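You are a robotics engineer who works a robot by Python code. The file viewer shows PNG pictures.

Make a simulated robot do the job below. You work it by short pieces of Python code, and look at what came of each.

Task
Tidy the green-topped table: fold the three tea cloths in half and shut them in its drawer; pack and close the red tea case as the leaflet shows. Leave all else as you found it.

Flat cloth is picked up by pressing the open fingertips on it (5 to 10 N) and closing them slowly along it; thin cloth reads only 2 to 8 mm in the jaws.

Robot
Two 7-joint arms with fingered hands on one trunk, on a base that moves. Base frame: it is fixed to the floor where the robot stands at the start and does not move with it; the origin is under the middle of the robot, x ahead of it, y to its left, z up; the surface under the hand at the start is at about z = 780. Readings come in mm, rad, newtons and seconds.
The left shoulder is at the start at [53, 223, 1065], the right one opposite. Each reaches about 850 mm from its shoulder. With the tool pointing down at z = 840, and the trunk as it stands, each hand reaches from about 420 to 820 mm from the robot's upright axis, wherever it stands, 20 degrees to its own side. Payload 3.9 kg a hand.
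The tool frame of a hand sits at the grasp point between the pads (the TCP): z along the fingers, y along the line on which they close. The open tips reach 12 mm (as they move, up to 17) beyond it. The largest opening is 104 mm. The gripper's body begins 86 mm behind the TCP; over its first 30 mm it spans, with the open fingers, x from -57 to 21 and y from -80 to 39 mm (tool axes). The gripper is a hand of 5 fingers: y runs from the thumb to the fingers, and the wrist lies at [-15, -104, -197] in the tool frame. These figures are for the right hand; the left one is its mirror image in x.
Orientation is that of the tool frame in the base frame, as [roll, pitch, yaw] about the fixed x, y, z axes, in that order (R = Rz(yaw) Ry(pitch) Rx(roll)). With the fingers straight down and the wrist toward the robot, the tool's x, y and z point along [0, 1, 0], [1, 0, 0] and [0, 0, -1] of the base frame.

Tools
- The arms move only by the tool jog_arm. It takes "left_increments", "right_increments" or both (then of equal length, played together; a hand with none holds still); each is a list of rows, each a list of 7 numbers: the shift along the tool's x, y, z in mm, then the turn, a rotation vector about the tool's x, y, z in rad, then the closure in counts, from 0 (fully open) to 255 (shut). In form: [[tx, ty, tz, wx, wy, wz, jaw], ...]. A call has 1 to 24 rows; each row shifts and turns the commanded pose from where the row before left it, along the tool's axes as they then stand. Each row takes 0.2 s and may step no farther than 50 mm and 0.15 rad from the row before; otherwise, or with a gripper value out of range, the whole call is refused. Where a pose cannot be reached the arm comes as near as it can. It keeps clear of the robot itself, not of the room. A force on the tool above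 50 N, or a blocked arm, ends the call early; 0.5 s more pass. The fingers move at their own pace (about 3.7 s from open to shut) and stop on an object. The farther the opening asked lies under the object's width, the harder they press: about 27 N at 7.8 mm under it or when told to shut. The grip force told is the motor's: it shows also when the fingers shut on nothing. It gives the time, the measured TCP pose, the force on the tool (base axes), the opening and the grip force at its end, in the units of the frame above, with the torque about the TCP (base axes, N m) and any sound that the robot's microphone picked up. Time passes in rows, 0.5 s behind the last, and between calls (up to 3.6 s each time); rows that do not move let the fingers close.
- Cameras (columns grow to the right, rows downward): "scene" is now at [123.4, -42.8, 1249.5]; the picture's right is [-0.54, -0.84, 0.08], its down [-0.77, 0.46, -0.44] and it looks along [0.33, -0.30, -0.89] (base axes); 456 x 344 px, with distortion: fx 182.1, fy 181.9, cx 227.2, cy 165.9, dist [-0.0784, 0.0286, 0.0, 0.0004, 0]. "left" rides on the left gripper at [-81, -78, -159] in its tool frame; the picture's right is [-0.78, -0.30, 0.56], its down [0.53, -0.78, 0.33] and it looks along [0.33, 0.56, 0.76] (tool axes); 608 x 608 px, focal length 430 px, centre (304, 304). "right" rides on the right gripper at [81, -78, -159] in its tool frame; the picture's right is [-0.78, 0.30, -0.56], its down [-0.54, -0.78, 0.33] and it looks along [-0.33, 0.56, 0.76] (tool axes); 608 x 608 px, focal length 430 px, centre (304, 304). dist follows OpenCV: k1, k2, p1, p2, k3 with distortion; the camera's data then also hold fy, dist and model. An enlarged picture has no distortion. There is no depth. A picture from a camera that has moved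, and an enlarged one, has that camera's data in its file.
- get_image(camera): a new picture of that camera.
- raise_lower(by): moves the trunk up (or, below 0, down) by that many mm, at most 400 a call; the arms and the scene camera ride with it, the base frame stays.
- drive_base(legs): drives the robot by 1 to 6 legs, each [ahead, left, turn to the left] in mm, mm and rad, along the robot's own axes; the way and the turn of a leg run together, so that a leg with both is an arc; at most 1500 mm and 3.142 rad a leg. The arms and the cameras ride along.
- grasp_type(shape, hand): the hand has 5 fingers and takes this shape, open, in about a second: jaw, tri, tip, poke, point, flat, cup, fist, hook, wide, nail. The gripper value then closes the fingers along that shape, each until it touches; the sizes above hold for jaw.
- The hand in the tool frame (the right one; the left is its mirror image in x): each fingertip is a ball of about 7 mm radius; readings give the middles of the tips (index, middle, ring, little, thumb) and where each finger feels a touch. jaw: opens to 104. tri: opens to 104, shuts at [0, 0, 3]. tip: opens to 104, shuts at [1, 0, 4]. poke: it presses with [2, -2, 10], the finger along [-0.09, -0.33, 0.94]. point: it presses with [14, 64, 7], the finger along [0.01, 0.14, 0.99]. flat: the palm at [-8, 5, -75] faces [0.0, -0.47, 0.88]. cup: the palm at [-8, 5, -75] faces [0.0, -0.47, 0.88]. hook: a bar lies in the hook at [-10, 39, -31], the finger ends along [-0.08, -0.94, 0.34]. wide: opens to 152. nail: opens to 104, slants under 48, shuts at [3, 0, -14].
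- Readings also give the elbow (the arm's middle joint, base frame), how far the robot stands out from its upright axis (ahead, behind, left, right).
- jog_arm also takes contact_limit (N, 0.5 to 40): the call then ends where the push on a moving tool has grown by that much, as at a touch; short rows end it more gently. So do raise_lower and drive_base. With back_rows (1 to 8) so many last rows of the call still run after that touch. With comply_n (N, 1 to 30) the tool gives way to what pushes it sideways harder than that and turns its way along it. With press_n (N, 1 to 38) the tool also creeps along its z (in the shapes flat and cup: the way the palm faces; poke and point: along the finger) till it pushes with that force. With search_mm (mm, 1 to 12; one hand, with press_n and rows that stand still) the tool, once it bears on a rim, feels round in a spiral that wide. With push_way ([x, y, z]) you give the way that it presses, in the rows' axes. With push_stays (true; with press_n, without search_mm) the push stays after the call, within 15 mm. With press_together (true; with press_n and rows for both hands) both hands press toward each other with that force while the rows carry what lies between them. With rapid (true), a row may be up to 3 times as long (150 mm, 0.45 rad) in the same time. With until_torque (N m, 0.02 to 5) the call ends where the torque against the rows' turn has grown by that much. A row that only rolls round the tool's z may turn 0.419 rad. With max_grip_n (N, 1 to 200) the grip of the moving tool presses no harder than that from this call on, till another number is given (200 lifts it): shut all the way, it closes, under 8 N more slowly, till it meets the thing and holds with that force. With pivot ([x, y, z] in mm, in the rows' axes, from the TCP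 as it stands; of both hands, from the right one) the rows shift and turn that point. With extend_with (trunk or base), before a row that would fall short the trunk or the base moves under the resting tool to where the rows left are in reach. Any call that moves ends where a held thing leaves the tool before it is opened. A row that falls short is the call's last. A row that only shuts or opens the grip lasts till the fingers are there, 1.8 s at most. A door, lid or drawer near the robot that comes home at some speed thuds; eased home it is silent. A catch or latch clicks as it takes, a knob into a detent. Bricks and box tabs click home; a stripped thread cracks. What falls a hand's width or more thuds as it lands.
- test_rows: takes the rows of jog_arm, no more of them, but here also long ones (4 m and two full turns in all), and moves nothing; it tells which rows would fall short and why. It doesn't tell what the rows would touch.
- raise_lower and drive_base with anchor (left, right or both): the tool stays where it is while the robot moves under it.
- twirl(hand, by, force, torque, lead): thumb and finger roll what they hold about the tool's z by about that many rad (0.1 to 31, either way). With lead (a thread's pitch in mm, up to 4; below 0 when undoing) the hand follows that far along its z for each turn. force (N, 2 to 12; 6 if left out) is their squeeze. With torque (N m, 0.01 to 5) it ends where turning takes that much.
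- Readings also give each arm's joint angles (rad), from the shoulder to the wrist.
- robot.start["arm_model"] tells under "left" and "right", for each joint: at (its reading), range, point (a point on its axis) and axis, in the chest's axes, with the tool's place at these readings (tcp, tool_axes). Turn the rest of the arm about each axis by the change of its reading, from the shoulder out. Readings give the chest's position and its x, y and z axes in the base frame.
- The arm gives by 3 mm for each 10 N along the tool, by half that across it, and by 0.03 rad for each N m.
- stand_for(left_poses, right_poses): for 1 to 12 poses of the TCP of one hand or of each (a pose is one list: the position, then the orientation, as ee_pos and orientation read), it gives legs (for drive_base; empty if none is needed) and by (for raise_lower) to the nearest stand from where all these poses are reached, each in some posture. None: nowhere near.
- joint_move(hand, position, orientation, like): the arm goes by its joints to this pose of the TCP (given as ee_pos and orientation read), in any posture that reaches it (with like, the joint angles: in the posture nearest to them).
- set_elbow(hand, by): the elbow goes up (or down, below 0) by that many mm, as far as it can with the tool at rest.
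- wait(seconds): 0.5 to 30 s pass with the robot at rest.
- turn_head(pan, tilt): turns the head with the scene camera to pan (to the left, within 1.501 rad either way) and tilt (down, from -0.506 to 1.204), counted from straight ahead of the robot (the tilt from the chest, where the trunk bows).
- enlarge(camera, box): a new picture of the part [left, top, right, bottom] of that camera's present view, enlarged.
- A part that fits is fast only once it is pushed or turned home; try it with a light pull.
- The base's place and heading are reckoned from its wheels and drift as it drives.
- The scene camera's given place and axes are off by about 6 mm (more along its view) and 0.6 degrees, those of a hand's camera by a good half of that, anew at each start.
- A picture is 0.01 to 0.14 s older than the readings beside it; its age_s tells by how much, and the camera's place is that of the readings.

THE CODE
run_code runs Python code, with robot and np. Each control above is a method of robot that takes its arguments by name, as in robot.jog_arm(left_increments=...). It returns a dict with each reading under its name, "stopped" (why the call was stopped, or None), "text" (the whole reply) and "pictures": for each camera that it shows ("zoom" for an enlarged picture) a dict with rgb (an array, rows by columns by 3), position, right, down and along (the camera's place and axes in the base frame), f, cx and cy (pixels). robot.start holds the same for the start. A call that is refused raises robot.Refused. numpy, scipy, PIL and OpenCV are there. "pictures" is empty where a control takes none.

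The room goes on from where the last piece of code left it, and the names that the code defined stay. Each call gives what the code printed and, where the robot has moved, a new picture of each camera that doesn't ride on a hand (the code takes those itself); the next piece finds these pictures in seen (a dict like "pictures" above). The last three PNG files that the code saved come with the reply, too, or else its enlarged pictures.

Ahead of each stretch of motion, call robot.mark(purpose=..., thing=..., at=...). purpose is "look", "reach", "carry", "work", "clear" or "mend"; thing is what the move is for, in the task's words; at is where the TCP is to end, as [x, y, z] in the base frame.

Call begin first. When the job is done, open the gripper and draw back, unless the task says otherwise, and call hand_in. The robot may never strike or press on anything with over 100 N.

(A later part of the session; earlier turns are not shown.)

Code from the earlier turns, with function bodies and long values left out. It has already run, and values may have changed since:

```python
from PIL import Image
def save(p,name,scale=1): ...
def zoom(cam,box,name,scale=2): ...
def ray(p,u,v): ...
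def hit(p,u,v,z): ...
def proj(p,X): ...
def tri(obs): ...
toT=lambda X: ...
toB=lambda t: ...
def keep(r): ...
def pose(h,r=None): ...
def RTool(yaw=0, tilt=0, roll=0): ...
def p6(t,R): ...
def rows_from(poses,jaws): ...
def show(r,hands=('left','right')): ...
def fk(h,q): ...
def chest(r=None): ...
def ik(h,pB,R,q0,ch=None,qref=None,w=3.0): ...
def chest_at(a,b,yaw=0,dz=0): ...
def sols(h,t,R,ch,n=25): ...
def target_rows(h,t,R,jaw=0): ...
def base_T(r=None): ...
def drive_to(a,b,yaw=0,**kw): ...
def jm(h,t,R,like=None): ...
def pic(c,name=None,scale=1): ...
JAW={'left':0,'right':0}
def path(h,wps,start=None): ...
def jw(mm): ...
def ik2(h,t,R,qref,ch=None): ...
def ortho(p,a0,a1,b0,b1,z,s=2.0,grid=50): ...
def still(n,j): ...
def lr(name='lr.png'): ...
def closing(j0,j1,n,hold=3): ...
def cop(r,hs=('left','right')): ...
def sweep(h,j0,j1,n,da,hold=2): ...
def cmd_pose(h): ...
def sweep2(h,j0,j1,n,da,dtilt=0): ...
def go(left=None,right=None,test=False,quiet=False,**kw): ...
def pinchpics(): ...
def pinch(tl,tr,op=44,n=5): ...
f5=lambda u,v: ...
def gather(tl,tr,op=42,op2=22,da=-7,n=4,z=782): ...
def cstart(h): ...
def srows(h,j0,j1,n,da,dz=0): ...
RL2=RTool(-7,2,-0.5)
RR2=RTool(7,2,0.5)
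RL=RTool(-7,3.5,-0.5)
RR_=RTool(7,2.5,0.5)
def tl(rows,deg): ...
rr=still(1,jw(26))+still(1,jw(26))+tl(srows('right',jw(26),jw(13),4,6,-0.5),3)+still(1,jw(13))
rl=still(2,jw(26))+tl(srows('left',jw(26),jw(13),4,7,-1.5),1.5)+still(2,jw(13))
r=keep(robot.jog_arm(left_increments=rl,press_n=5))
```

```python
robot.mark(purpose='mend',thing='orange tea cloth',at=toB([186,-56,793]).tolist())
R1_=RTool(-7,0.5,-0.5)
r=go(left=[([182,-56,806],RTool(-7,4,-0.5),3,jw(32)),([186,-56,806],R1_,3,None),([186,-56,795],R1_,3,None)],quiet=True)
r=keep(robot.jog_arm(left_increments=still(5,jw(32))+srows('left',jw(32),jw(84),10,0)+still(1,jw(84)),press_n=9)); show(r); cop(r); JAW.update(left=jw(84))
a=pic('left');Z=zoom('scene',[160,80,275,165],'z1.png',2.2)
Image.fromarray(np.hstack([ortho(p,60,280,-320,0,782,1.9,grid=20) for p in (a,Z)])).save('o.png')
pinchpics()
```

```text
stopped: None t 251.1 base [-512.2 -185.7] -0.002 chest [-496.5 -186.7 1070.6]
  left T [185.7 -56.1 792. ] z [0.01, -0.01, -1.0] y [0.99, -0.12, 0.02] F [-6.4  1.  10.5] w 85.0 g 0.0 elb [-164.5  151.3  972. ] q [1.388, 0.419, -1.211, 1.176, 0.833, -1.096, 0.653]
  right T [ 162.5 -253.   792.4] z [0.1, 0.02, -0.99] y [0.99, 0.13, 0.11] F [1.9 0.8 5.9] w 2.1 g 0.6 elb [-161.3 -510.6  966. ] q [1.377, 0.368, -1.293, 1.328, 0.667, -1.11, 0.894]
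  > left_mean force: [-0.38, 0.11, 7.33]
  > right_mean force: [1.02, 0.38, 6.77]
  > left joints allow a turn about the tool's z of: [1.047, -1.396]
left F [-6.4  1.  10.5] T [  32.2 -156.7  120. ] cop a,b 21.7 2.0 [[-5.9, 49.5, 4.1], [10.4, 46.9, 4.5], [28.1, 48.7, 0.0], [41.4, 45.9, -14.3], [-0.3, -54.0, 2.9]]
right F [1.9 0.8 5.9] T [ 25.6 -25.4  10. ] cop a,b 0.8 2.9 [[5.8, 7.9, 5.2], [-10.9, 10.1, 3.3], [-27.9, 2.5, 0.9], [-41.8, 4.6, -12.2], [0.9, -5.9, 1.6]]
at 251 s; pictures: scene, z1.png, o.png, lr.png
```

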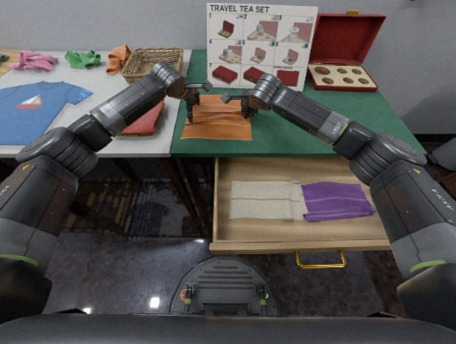

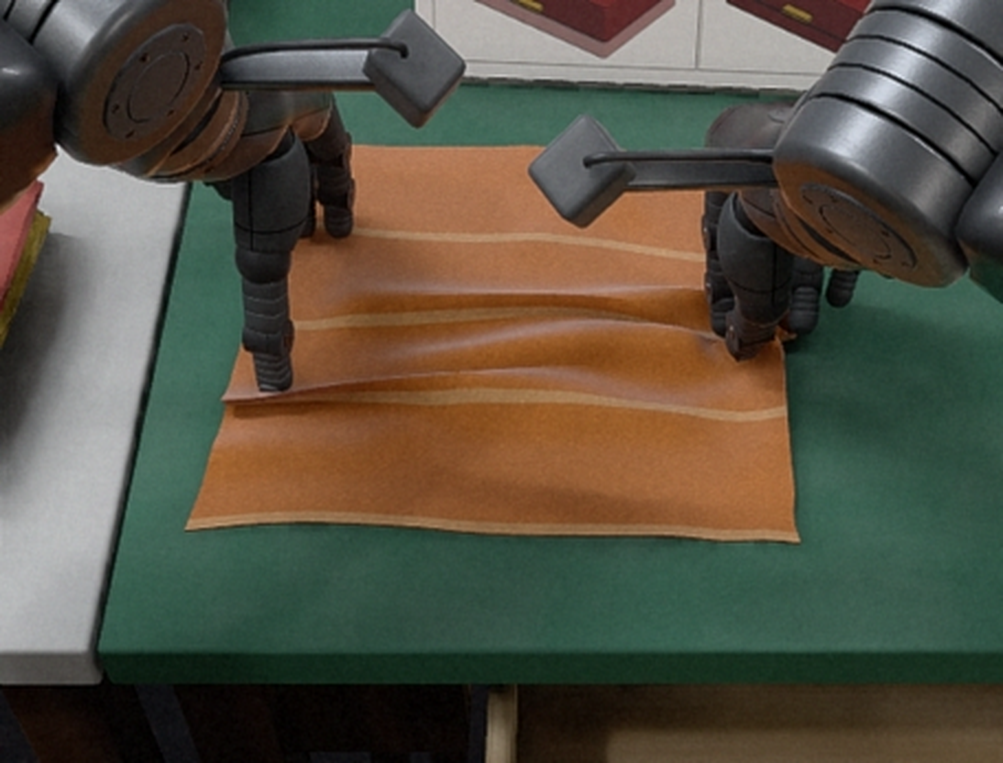

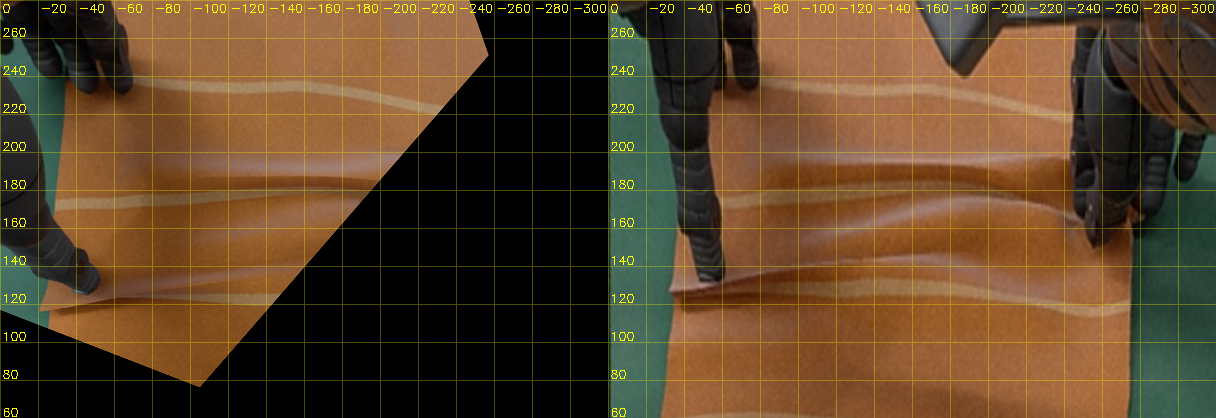

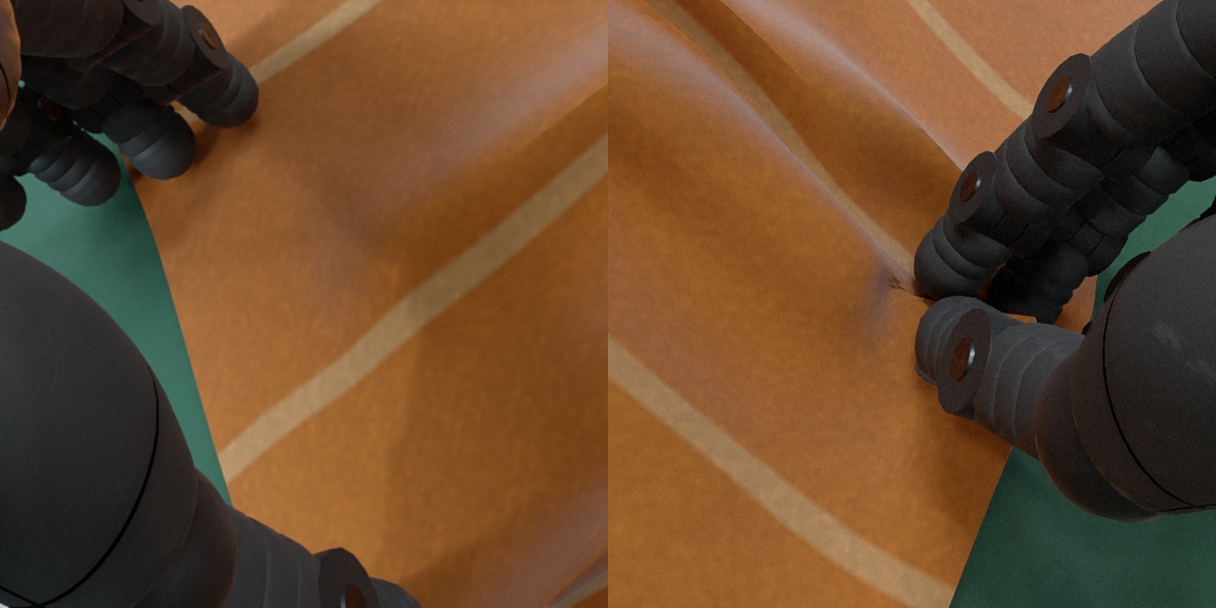

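```python
RL=RTool(-7,2.5,-0.5)
robot.mark(purpose='work',thing='orange tea cloth',at=toB([172,-55,792]).tolist())
r=go(left=[([184,-56,812],RL,3,jw(84)),([168,-55,812],RL,11,jw(26)),([166,-55,795],RL,3,None)],quiet=True)
r=keep(robot.jog_arm(left_increments=still(6,jw(26)),press_n=7)); show(r); cop(r)
a0=robot.enlarge(camera='left',box=[200,260,440,500])['pictures']['zoom'];save(a0,'z0.png')
rl=still(1,jw(26))+tl(srows('left',jw(26),jw(13),4,6,-0.5),3)+still(1,jw(13))
r=keep(robot.jog_arm(left_increments=rl,press_n=6)); show(r); cop(r); JAW.update(left=jw(13))
pinchpics()
Z=zoom('scene',[160,80,275,165],'z1.png',2.2)
```

```text
stopped: None t 258.3 base [-512.1 -185.6] -0.002 chest [-495.6 -186.9 1070.6]
  left T [166.1 -55.5 793.4] z [0.03, -0.02, -1.0] y [0.99, -0.13, 0.03] F [-1.7 -0.2  8.1] w 24.4 g 0.0 elb [-174.4  169.7  965. ] q [1.353, 0.478, -1.197, 1.318, 0.785, -1.127, 0.714]
  right T [ 162.7 -252.9  792.4] z [0.1, 0.02, -0.99] y [0.99, 0.13, 0.1] F [1.1 0.8 6.9] w 2.1 g 0.2 elb [-162.2 -510.8  966. ] q [1.377, 0.368, -1.292, 1.33, 0.667, -1.112, 0.895]
  > left_mean force: [-1.15, 0.2, 5.58]
  > right_mean force: [1.14, 0.35, 6.8]
  > left joints allow a turn about the tool's z of: [1.396, -1.571]
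left F [-1.7 -0.2  8.1] T [ 40.1 202.2  10. ] cop a,b -22.7 5.3 [[-5.9, 19.9, 3.8], [11.2, 20.0, 4.1], [27.8, 20.9, 0.2], [41.6, 23.2, -12.4], [-0.6, -21.2, 3.7]]
right F [1.1 0.8 6.9] T [ 9.8  2.  20. ] cop a,b -2.0 0.1 [[6.4, 8.0, 4.0], [-10.6, 9.4, 4.4], [-27.9, 2.5, 0.9], [-41.8, 4.6, -12.2], [0.9, -5.9, 1.6]]
stopped: None t 260.1 base [-512.1 -185.6] -0.002 chest [-494.6 -186.7 1070.5]
  left T [172.4 -54.8 790.5] z [0.09, -0.02, -1.0] y [0.99, -0.13, 0.09] F [ 0.4 -0.7  2.5] w 14.6 g 9.2 elb [-178.  172.  960.] q [1.333, 0.489, -1.199, 1.337, 0.728, -1.082, 0.742]
  right T [ 162.9 -252.9  792.4] z [0.1, 0.02, -0.99] y [0.99, 0.13, 0.1] F [0.1 0.5 6.8] w 2.1 g 0.8 elb [-162.  -511.8  966. ] q [1.379, 0.37, -1.292, 1.333, 0.667, -1.114, 0.895]
  > left joints allow a turn about the tool's z of: [1.396, -1.571]
left F [ 0.4 -0.7  2.5] T [-15.6 -23.6 -20. ] cop a,b 7.9 -3.0 [[-6.2, 10.6, 2.3], [10.9, 13.8, 2.3], [28.1, 9.9, 0.1], [41.7, 13.1, -12.1], [-1.9, -2.5, -0.6]]
right F [0.1 0.5 6.8] T [0. 0. 0.] cop a,b -0.2 -0.9 [[6.4, 8.0, 4.0], [-10.6, 9.4, 4.4], [-27.9, 2.5, 0.9], [-41.8, 4.6, -12.2], [0.9, -5.9, 1.6]]
at 260 s; pictures: scene, z0.png, lr.png, z1.png
```

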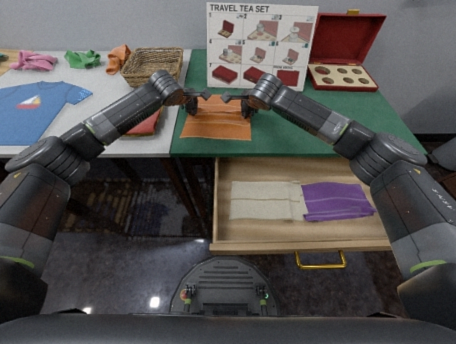

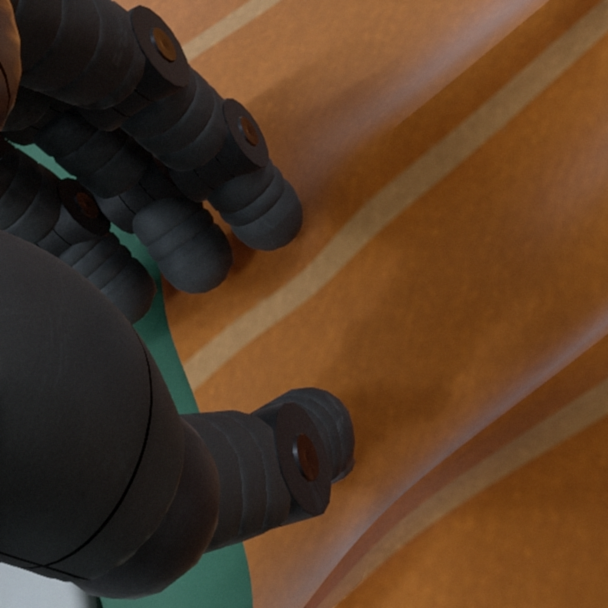

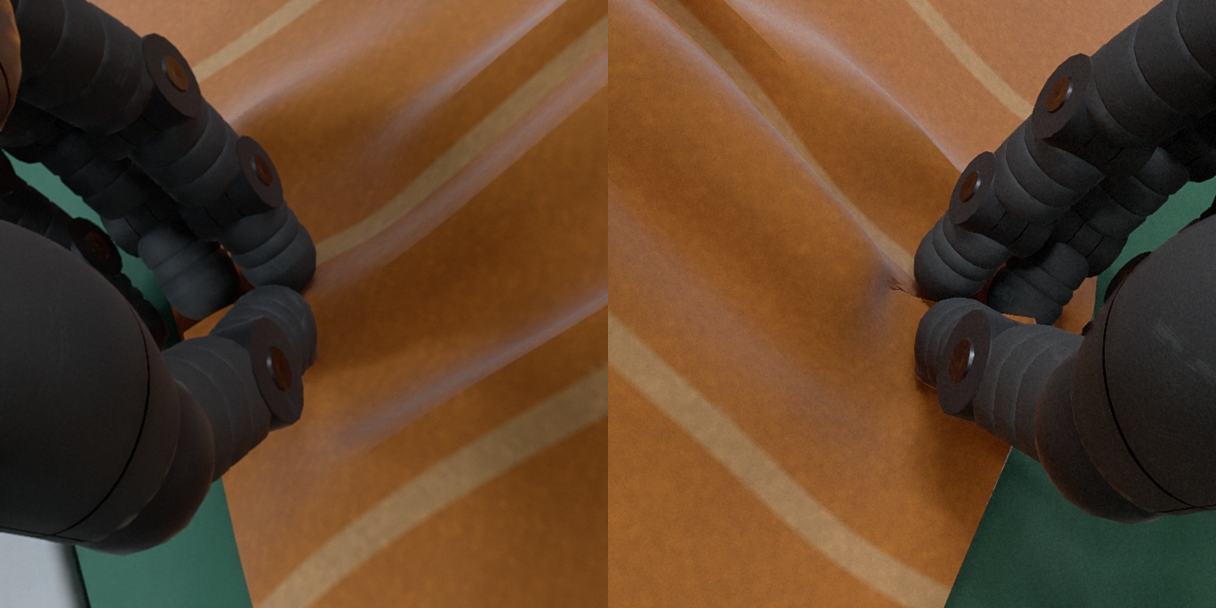

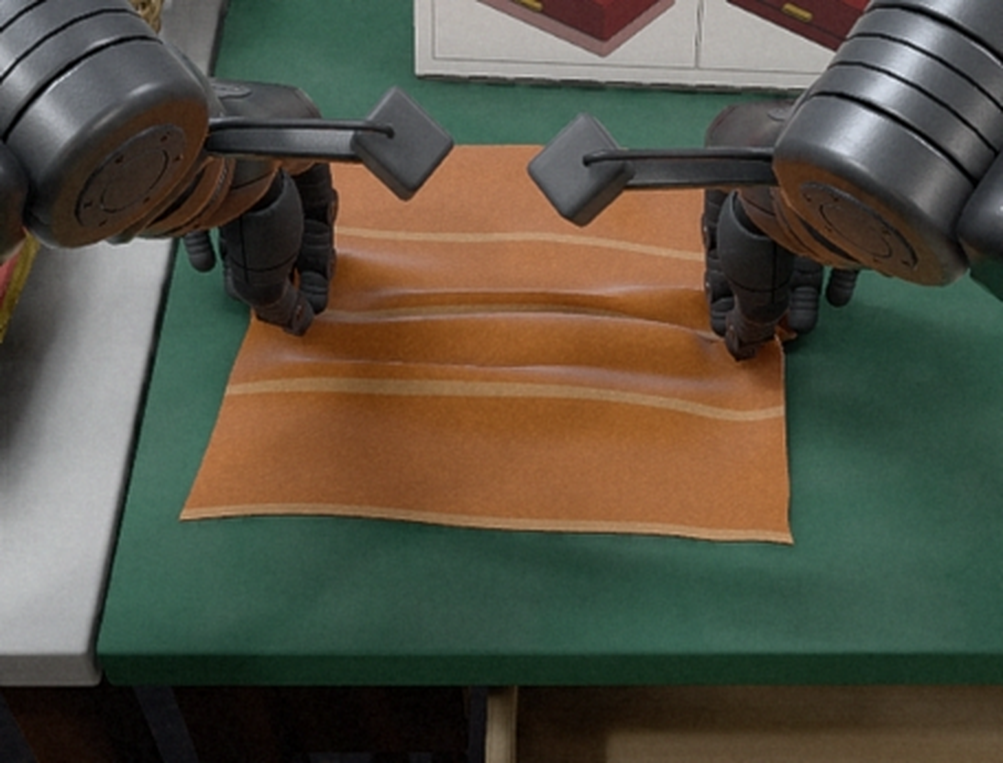

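```python
rows=still(3,255)
r=keep(robot.jog_arm(left_increments=rows,right_increments=rows,press_n=4,max_grip_n=10)); cop(r); JAW.update(left=255,right=255)
robot.mark(purpose='work',thing='orange tea cloth',at=toB([140,-253,955]).tolist())
RL=RTool(-7,5,-0.5); RR_=RTool(7,5,0.5)
r=go(left=[([170,-55,812],RL,6,None),([160,-54,900],RL,9,None),([140,-53,955],RL2,6,None)],right=[([163,-253,812],RR_,6,None),([158,-253,900],RR_,9,None),([140,-253,955],RR2,6,None)]);
a,b=lr()
Z=zoom('scene',[150,50,280,155],'z1.png',2.2)
```

```text
left F [ 0.7 -0.5  4.4] T [  6.  -29.4 -10. ] cop a,b 4.9 2.5 [[-6.3, 8.4, 3.0], [11.2, 10.8, 3.5], [27.9, 7.9, -0.1], [43.0, 9.2, -12.0], [-1.1, -1.2, -0.1]]
right F [-1.4 -0.4  4.6] T [33.1 37.4 30. ] cop a,b -4.7 8.2 [[6.0, 4.9, 1.9], [-11.1, 6.7, 2.8], [-27.9, 2.5, 0.9], [-41.8, 4.6, -12.2], [1.9, -3.9, 0.8]]
stopped: None t 266.1 base [-512.1 -185.6] -0.002 chest [-494.  -186.8 1071.2]
  left T [140.1 -52.5 955. ] z [0.03, -0.01, -1.0] y [0.99, -0.12, 0.03] F [-0.2  0.1 -0.2] w 6.0 g 9.8 elb [-164.3  179.9 1036. ] q [1.585, 0.511, -1.084, 1.457, 0.944, -1.452, 0.698]
  right T [ 140.6 -251.9  955.7] z [0.03, 0.01, -1.0] y [0.99, 0.12, 0.03] F [ 0.  -0.5  0.2] w 3.1 g 10.0 elb [-144.6 -507.2 1048. ] q [1.635, 0.353, -1.161, 1.384, 0.913, -1.457, 0.805]
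  > left joints allow a turn about the tool's z of: [1.571, -1.745]
  > right joints allow a turn about the tool's z of: [1.571, -1.571]
at 267 s; pictures: scene, lr.png, z1.png
```

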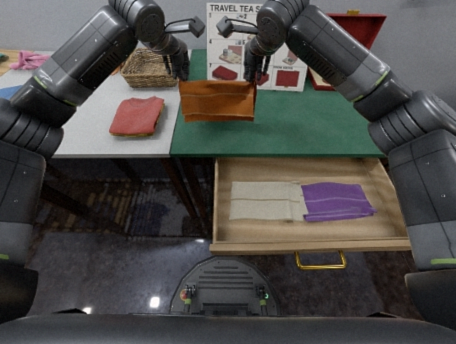

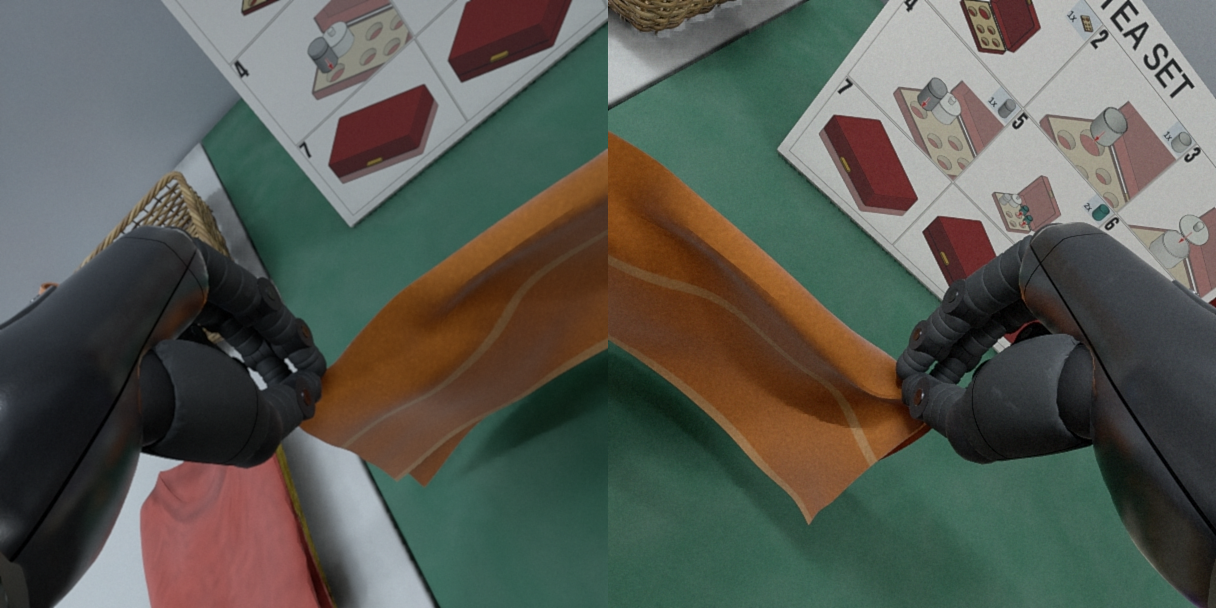

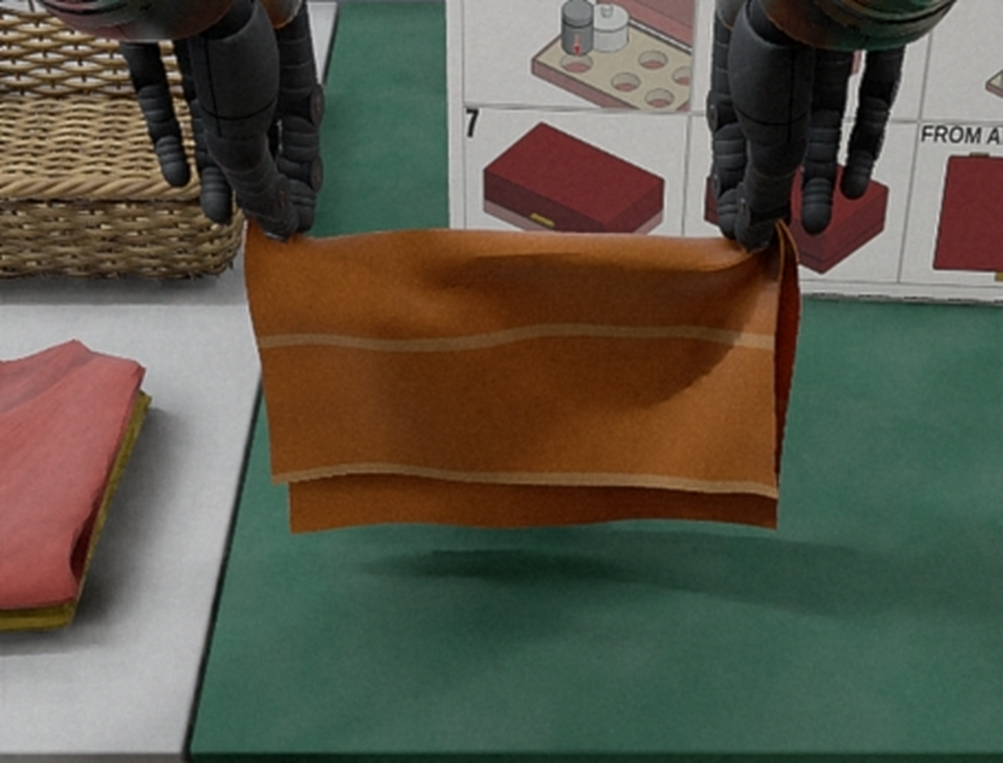

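```python
robot.mark(purpose='carry',thing='orange tea cloth',at=toB([-120,-658,706]).tolist())
r=drive_to(-645,-565); show(r)
RL,RR_=RL2,RR2
bl,br=-459,-658
r=go(left=[([-110,-448,945],RL,7,None),([-222,bl,900],RL,8,None),([-234,bl,850],RL,5,None)],right=[([-110,-647,945],RR_,7,None),([-222,br,900],RR_,8,None),([-234,br,850],RR_,5,None)])
a,b=lr()
Z=zoom('scene',[150,135,290,245],'z1.png',2.2)
```

```text
stopped: None t 269.8 base [-636.6 -554.1] 0.014 chest [-621.6 -557.6 1071.1]
  left T [  11.  -413.9  953.4] z [0.03, -0.02, -1.0] y [0.99, -0.1, 0.03] F [-0.4  0.   0. ] w 6.0 g 10.5 elb [-298.1 -187.5 1035. ] q [1.583, 0.513, -1.082, 1.454, 0.948, -1.449, 0.698]
  right T [  13.8 -613.3  954.7] z [0.03, 0.01, -1.0] y [0.99, 0.13, 0.03] F [-0.  -0.3 -0.2] w 3.1 g 9.8 elb [-269.4 -873.8 1048. ] q [1.634, 0.353, -1.159, 1.382, 0.916, -1.456, 0.803]
stopped: None t 274.5 base [-636.7 -554.4] 0.014 chest [-623.9 -559.8 1070.4]
  left T [-235.  -461.7  850.7] z [0.03, -0.02, -1.0] y [0.99, -0.12, 0.04] F [-0.3  0.   0.2] w 6.0 g 9.2 elb [-346.8 -139.3  964. ] q [1.302, 0.691, -1.227, 2.416, 0.712, -1.742, 1.353]
  right T [-236.  -660.2  850.5] z [0.03, 0.01, -1.0] y [0.99, 0.12, 0.03] F [ 0.1 -0.5  0.4] w 3.1 g 9.7 elb [-342.6 -984.8  972. ] q [1.321, 0.735, -1.244, 2.44, 0.724, -1.733, 1.381]
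  > left joints allow a turn about the tool's z of: [4.363, -1.396]
  > right joints allow a turn about the tool's z of: [1.396, -4.363]
at 275 s; pictures: scene, lr.png, z1.png
```

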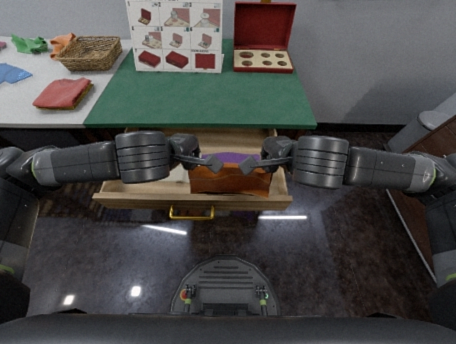

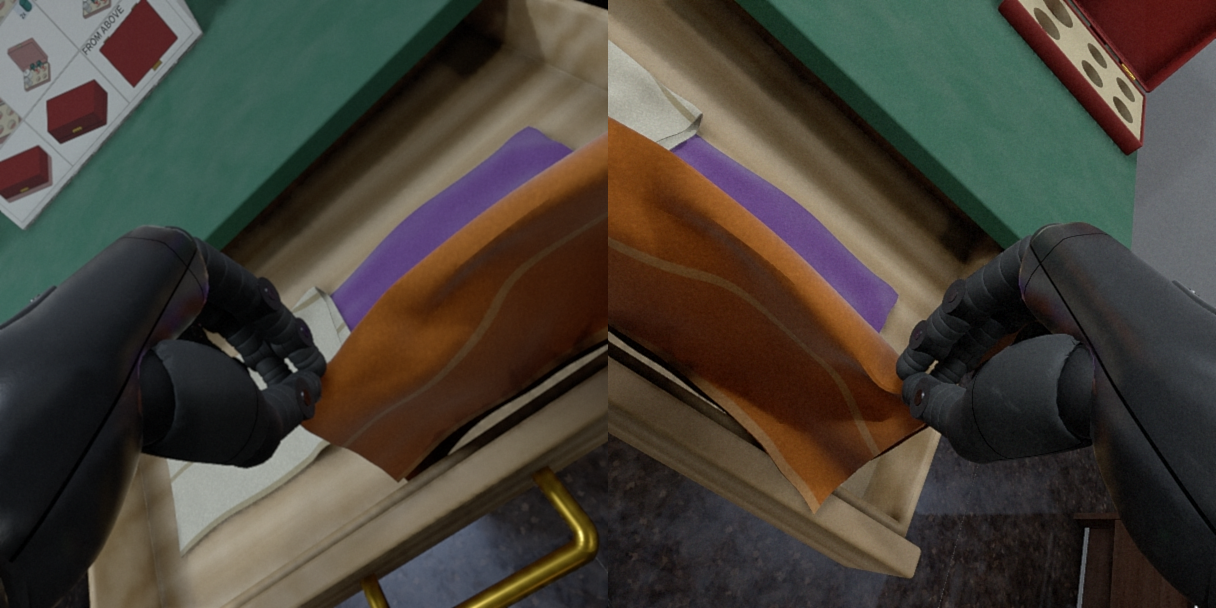

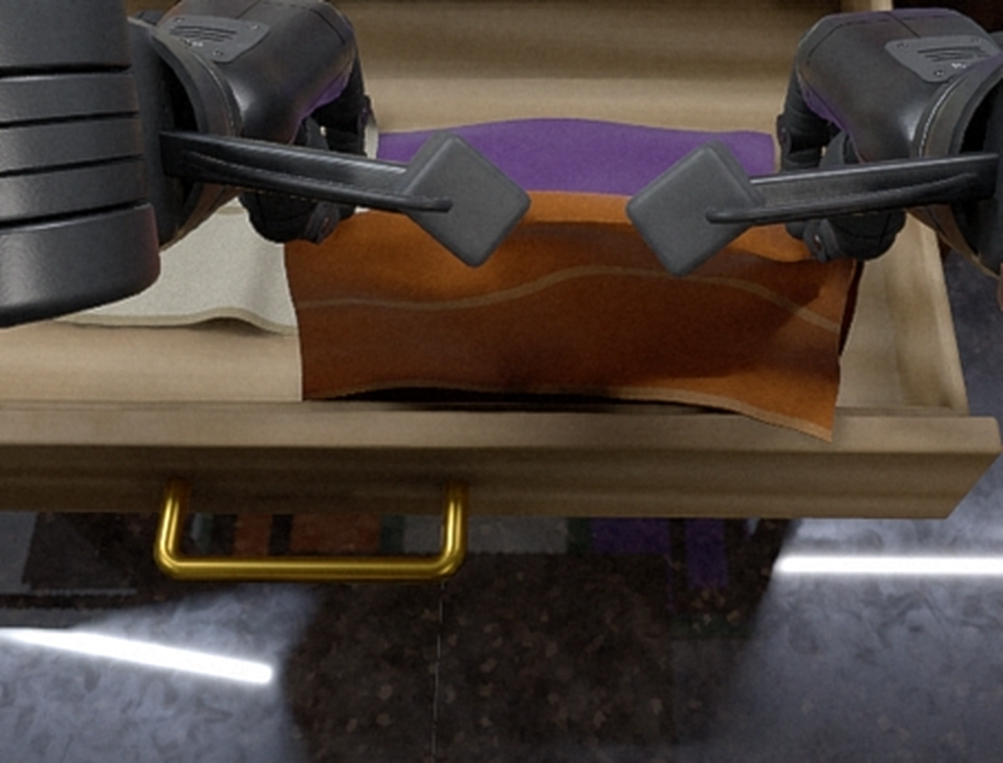

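```python
r=go(left=[([-216,bl,846],RL,4,None)],right=[([-210,br,848],RR_,4,None)])
a,b=lr()
Z=zoom('scene',[150,135,290,245],'z1.png',2.2)
```

```text
stopped: None t 275.8 base [-636.7 -554.4] 0.014 chest [-624.2 -559.8 1071.5]
  left T [-216.2 -458.4  846.4] z [0.03, -0.01, -1.0] y [0.99, -0.12, 0.03] F [-0.4 -0.1  0.1] w 6.0 g 10.1 elb [-349.3 -136.8  965. ] q [1.299, 0.7, -1.227, 2.353, 0.705, -1.691, 1.302]
  right T [-209.6 -657.7  847.7] z [0.03, 0.01, -1.0] y [0.99, 0.12, 0.03] F [-0.2 -0.4  0.5] w 3.1 g 9.7 elb [-340.8 -983.4  975. ] q [1.332, 0.728, -1.255, 2.347, 0.723, -1.667, 1.33]
  > left joints allow a turn about the tool's z of: [4.363, -1.396]
  > right joints allow a turn about the tool's z of: [1.396, -4.363]
at 277 s; pictures: scene, lr.png, z1.png
```

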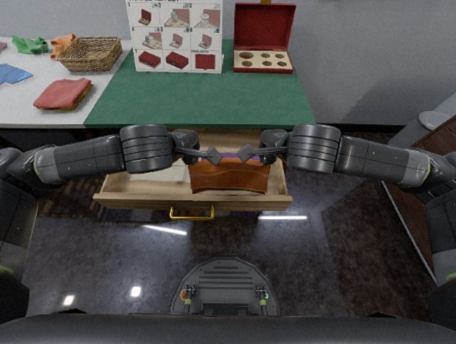

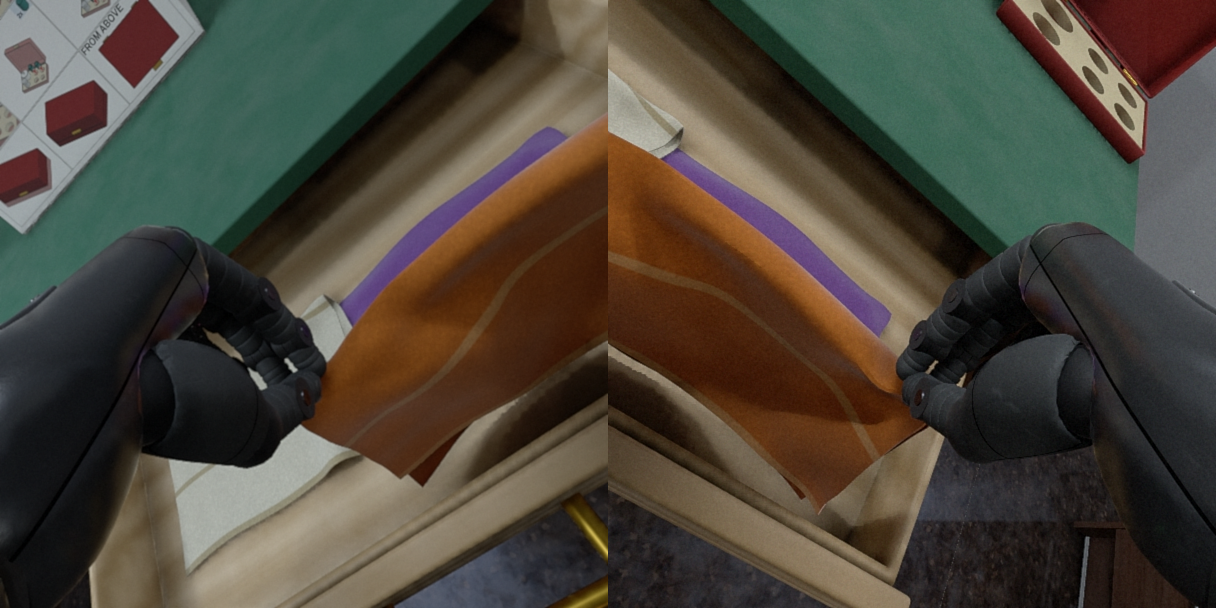

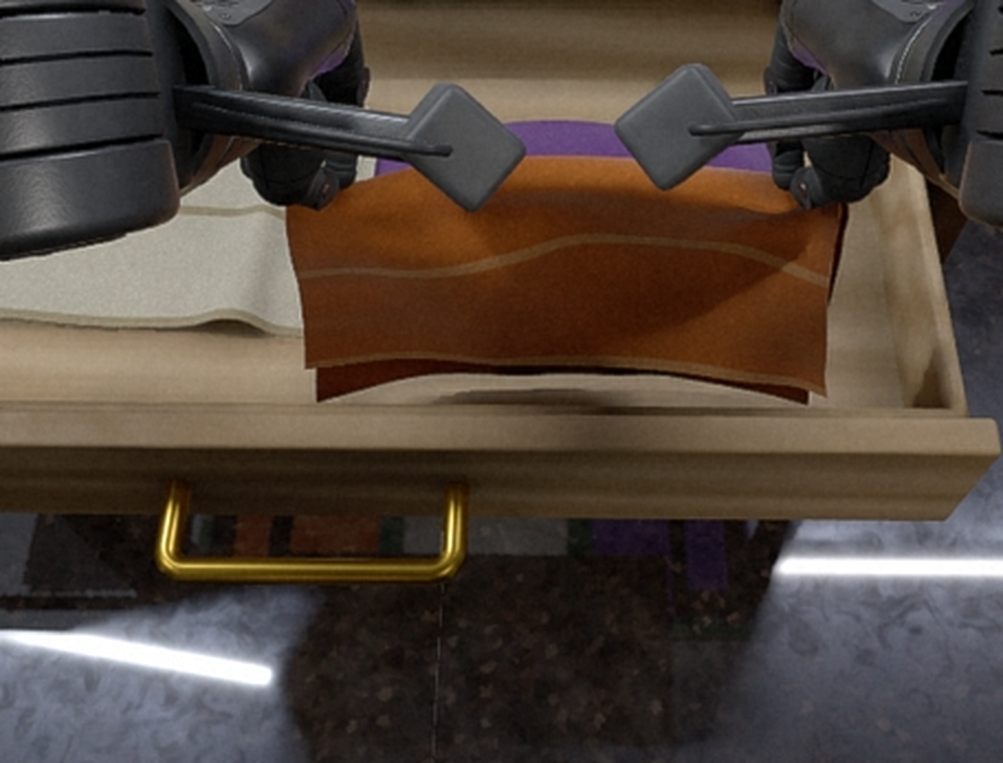

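```python
r=go(left=[([-216,bl,812],RL,5,None),([-202,bl,785],RL,4,None),([-168,bl,748],RL,5,None)],right=[([-212,br,812],RR_,5,None),([-202,br,785],RR_,4,None),([-168,br,748],RR_,5,None)])
a,b=lr()
Z=zoom('scene',[150,135,290,245],'z1.png',2.2)
```

```text
stopped: None t 281.1 base [-636.7 -554.4] 0.014 chest [-623.9 -559.8 1070.6]
  left T [-167.9 -458.7  747.7] z [0.03, -0.01, -1.0] y [0.99, -0.11, 0.03] F [-0.2  0.1  0.3] w 6.0 g 9.6 elb [-366.2 -139.2  926. ] q [1.148, 0.693, -1.349, 2.107, 0.482, -1.41, 1.25]
  right T [-167.6 -658.4  748.5] z [0.03, 0.01, -1.0] y [0.99, 0.12, 0.03] F [-0.4 -0.3  0.3] w 3.1 g 9.6 elb [-356.7 -980.5  934. ] q [1.176, 0.719, -1.382, 2.124, 0.487, -1.408, 1.288]
  > left joints allow a turn about the tool's z of: [4.014, -1.745]
  > right joints allow a turn about the tool's z of: [1.745, -4.014]
at 281 s; pictures: scene, lr.png, z1.png
```

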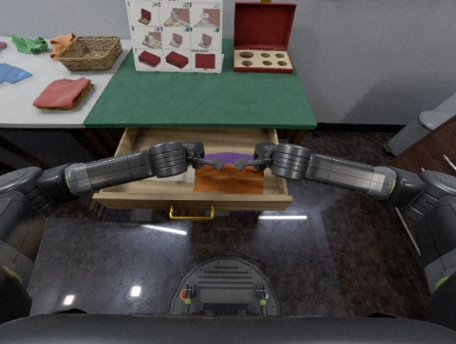

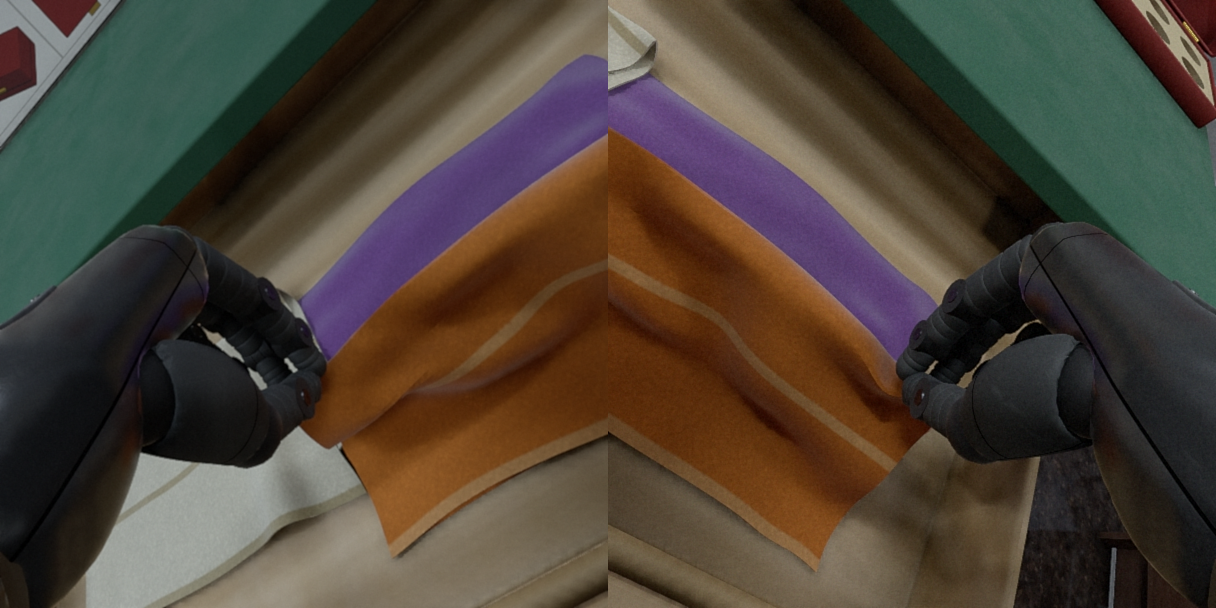

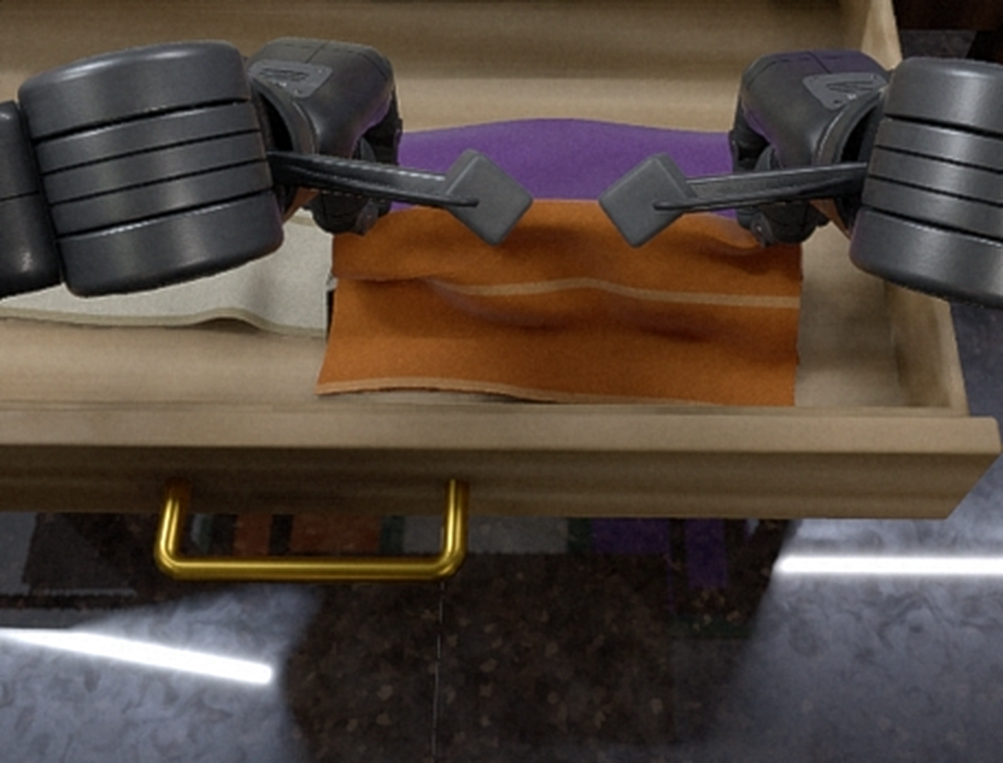

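```python
r=go(left=[([-138,bl,728],RL,4,None),([-120,bl,709],RL,4,None)],right=[([-142,br,728],RR_,4,None),([-126,br,709],RR_,4,None)])
a,b=lr()
Z=zoom('scene',[170,140,290,230],'z1.png',2.2)
Image.fromarray(np.hstack([ortho(p,-280,-20,-740,-400,682,1.6) for p in (a,b,Z)])).save('o.png')
```

```text
stopped: None t 283.1 base [-636.7 -554.4] 0.014 chest [-623.8 -559.8 1071.4]
  left T [-119.6 -459.5  708.9] z [0.04, -0.01, -1.0] y [0.99, -0.12, 0.04] F [-0.6  0.2  0.2] w 6.0 g 9.8 elb [-358.8 -155.1  918. ] q [1.134, 0.635, -1.377, 1.88, 0.459, -1.237, 1.182]
  right T [-125.4 -658.   709.6] z [0.04, 0.01, -1.0] y [0.99, 0.12, 0.04] F [ 0.1 -0.6  0.5] w 3.1 g 9.9 elb [-354.2 -967.8  922. ] q [1.138, 0.668, -1.393, 1.92, 0.449, -1.251, 1.222]
  > left joints allow a turn about the tool's z of: [3.665, -2.094]
  > right joints allow a turn about the tool's z of: [2.094, -3.665]
at 283 s; pictures: scene, lr.png, z1.png, o.png
```

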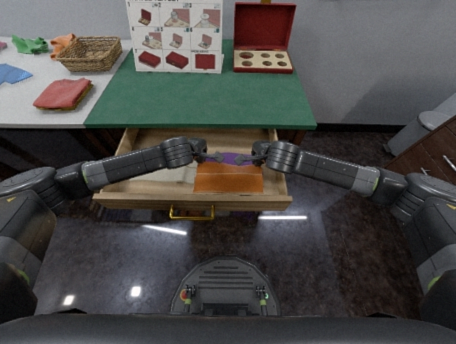

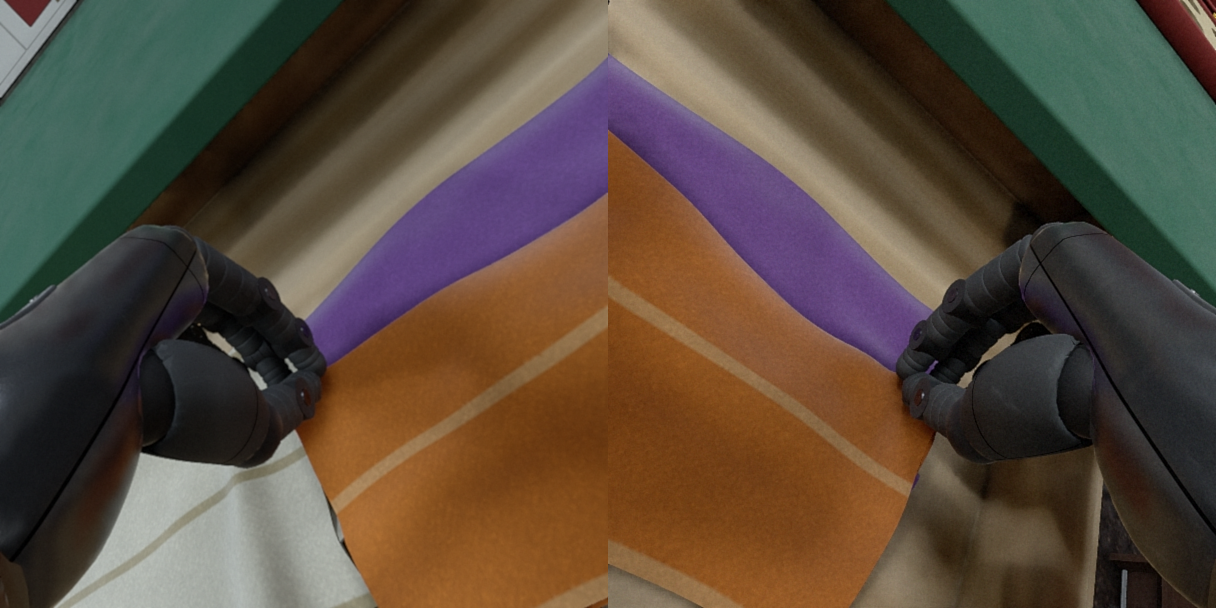

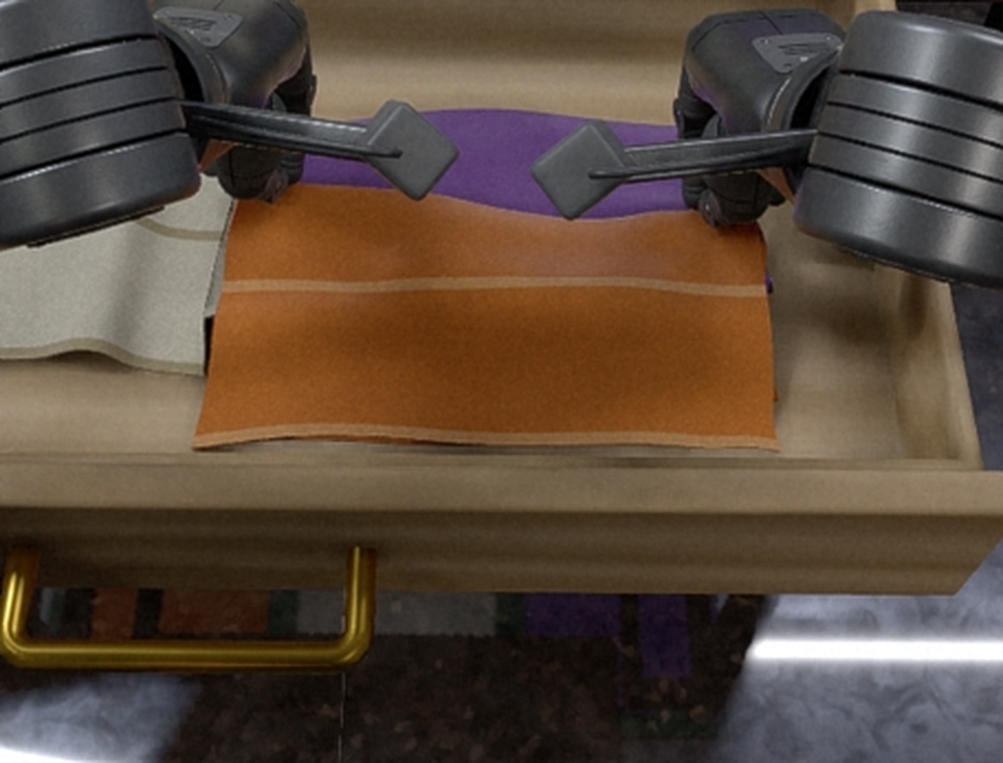

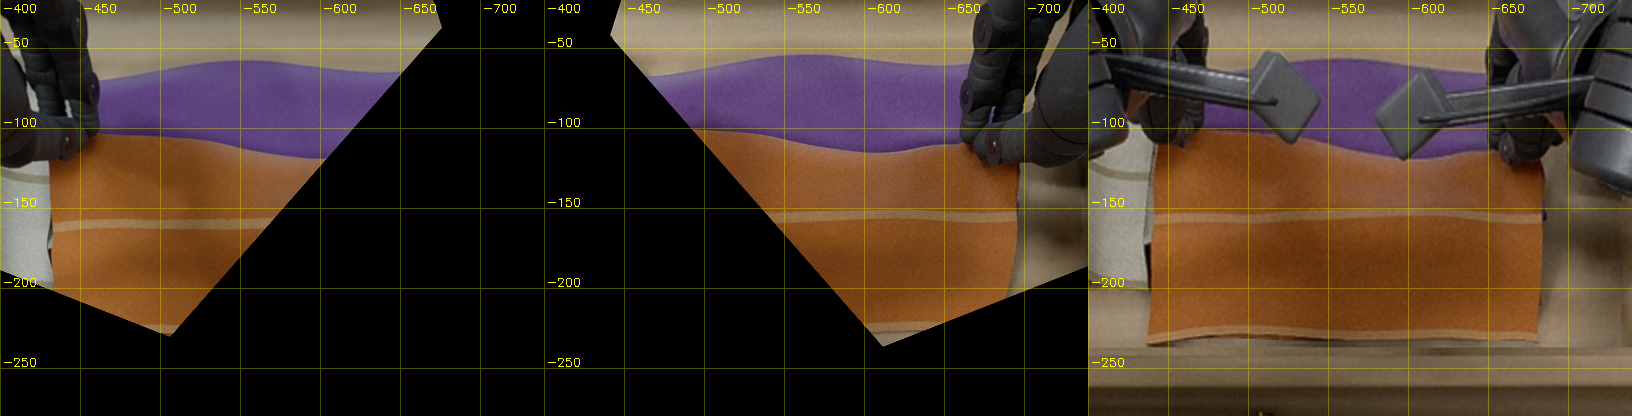

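```python
r=go(left=[([-116,bl,707],RL,4,None)],right=[([-109,br,707],RR_,4,None)],quiet=True)
robot.mark(purpose='clear',thing='orange tea cloth',at=toB([-110,br,850]).tolist())
r=go(left=[(None,None,1,jw(36)),([-118,bl,735],RL,4,None),([-120,bl,800],RL,5,None),([-90,bl+10,850],RL,4,None)],right=[(None,None,1,jw(36)),([-112,br,735],RR_,4,None),([-116,br-5,800],RR_,5,None),([-90,br-40,850],RR_,4,None)])
Z=zoom('scene',[140,140,290,215],'z1.png',2.6)
a,b=lr()
Image.fromarray(ortho(Z,-280,-20,-740,-160,685,2)).save('o.png')
```

```text
stopped: None t 288.9 base [-636.7 -554.4] 0.014 chest [-623.7 -559.9 1071.7]
  left T [ -90.2 -449.9  849.7] z [0.03, -0.01, -1.0] y [0.99, -0.12, 0.03] F [-0.3  0.4  0.1] w 33.5 g 0.0 elb [-329.4 -154.1  982. ] q [1.381, 0.634, -1.216, 1.901, 0.778, -1.445, 1.03]
  right T [ -90.8 -699.   849.5] z [0.04, 0.01, -1.0] y [0.99, 0.12, 0.04] F [-0.3 -0.3  0.6] w 36.1 g 0.0 elb [-342.1 -991.8  992. ] q [1.389, 0.763, -1.232, 1.955, 0.808, -1.388, 1.035]
  > left joints allow a turn about the tool's z of: [3.491, -2.269]
  > right joints allow a turn about the tool's z of: [2.269, -3.491]
at 289 s; pictures: scene, z1.png, lr.png, o.png
```

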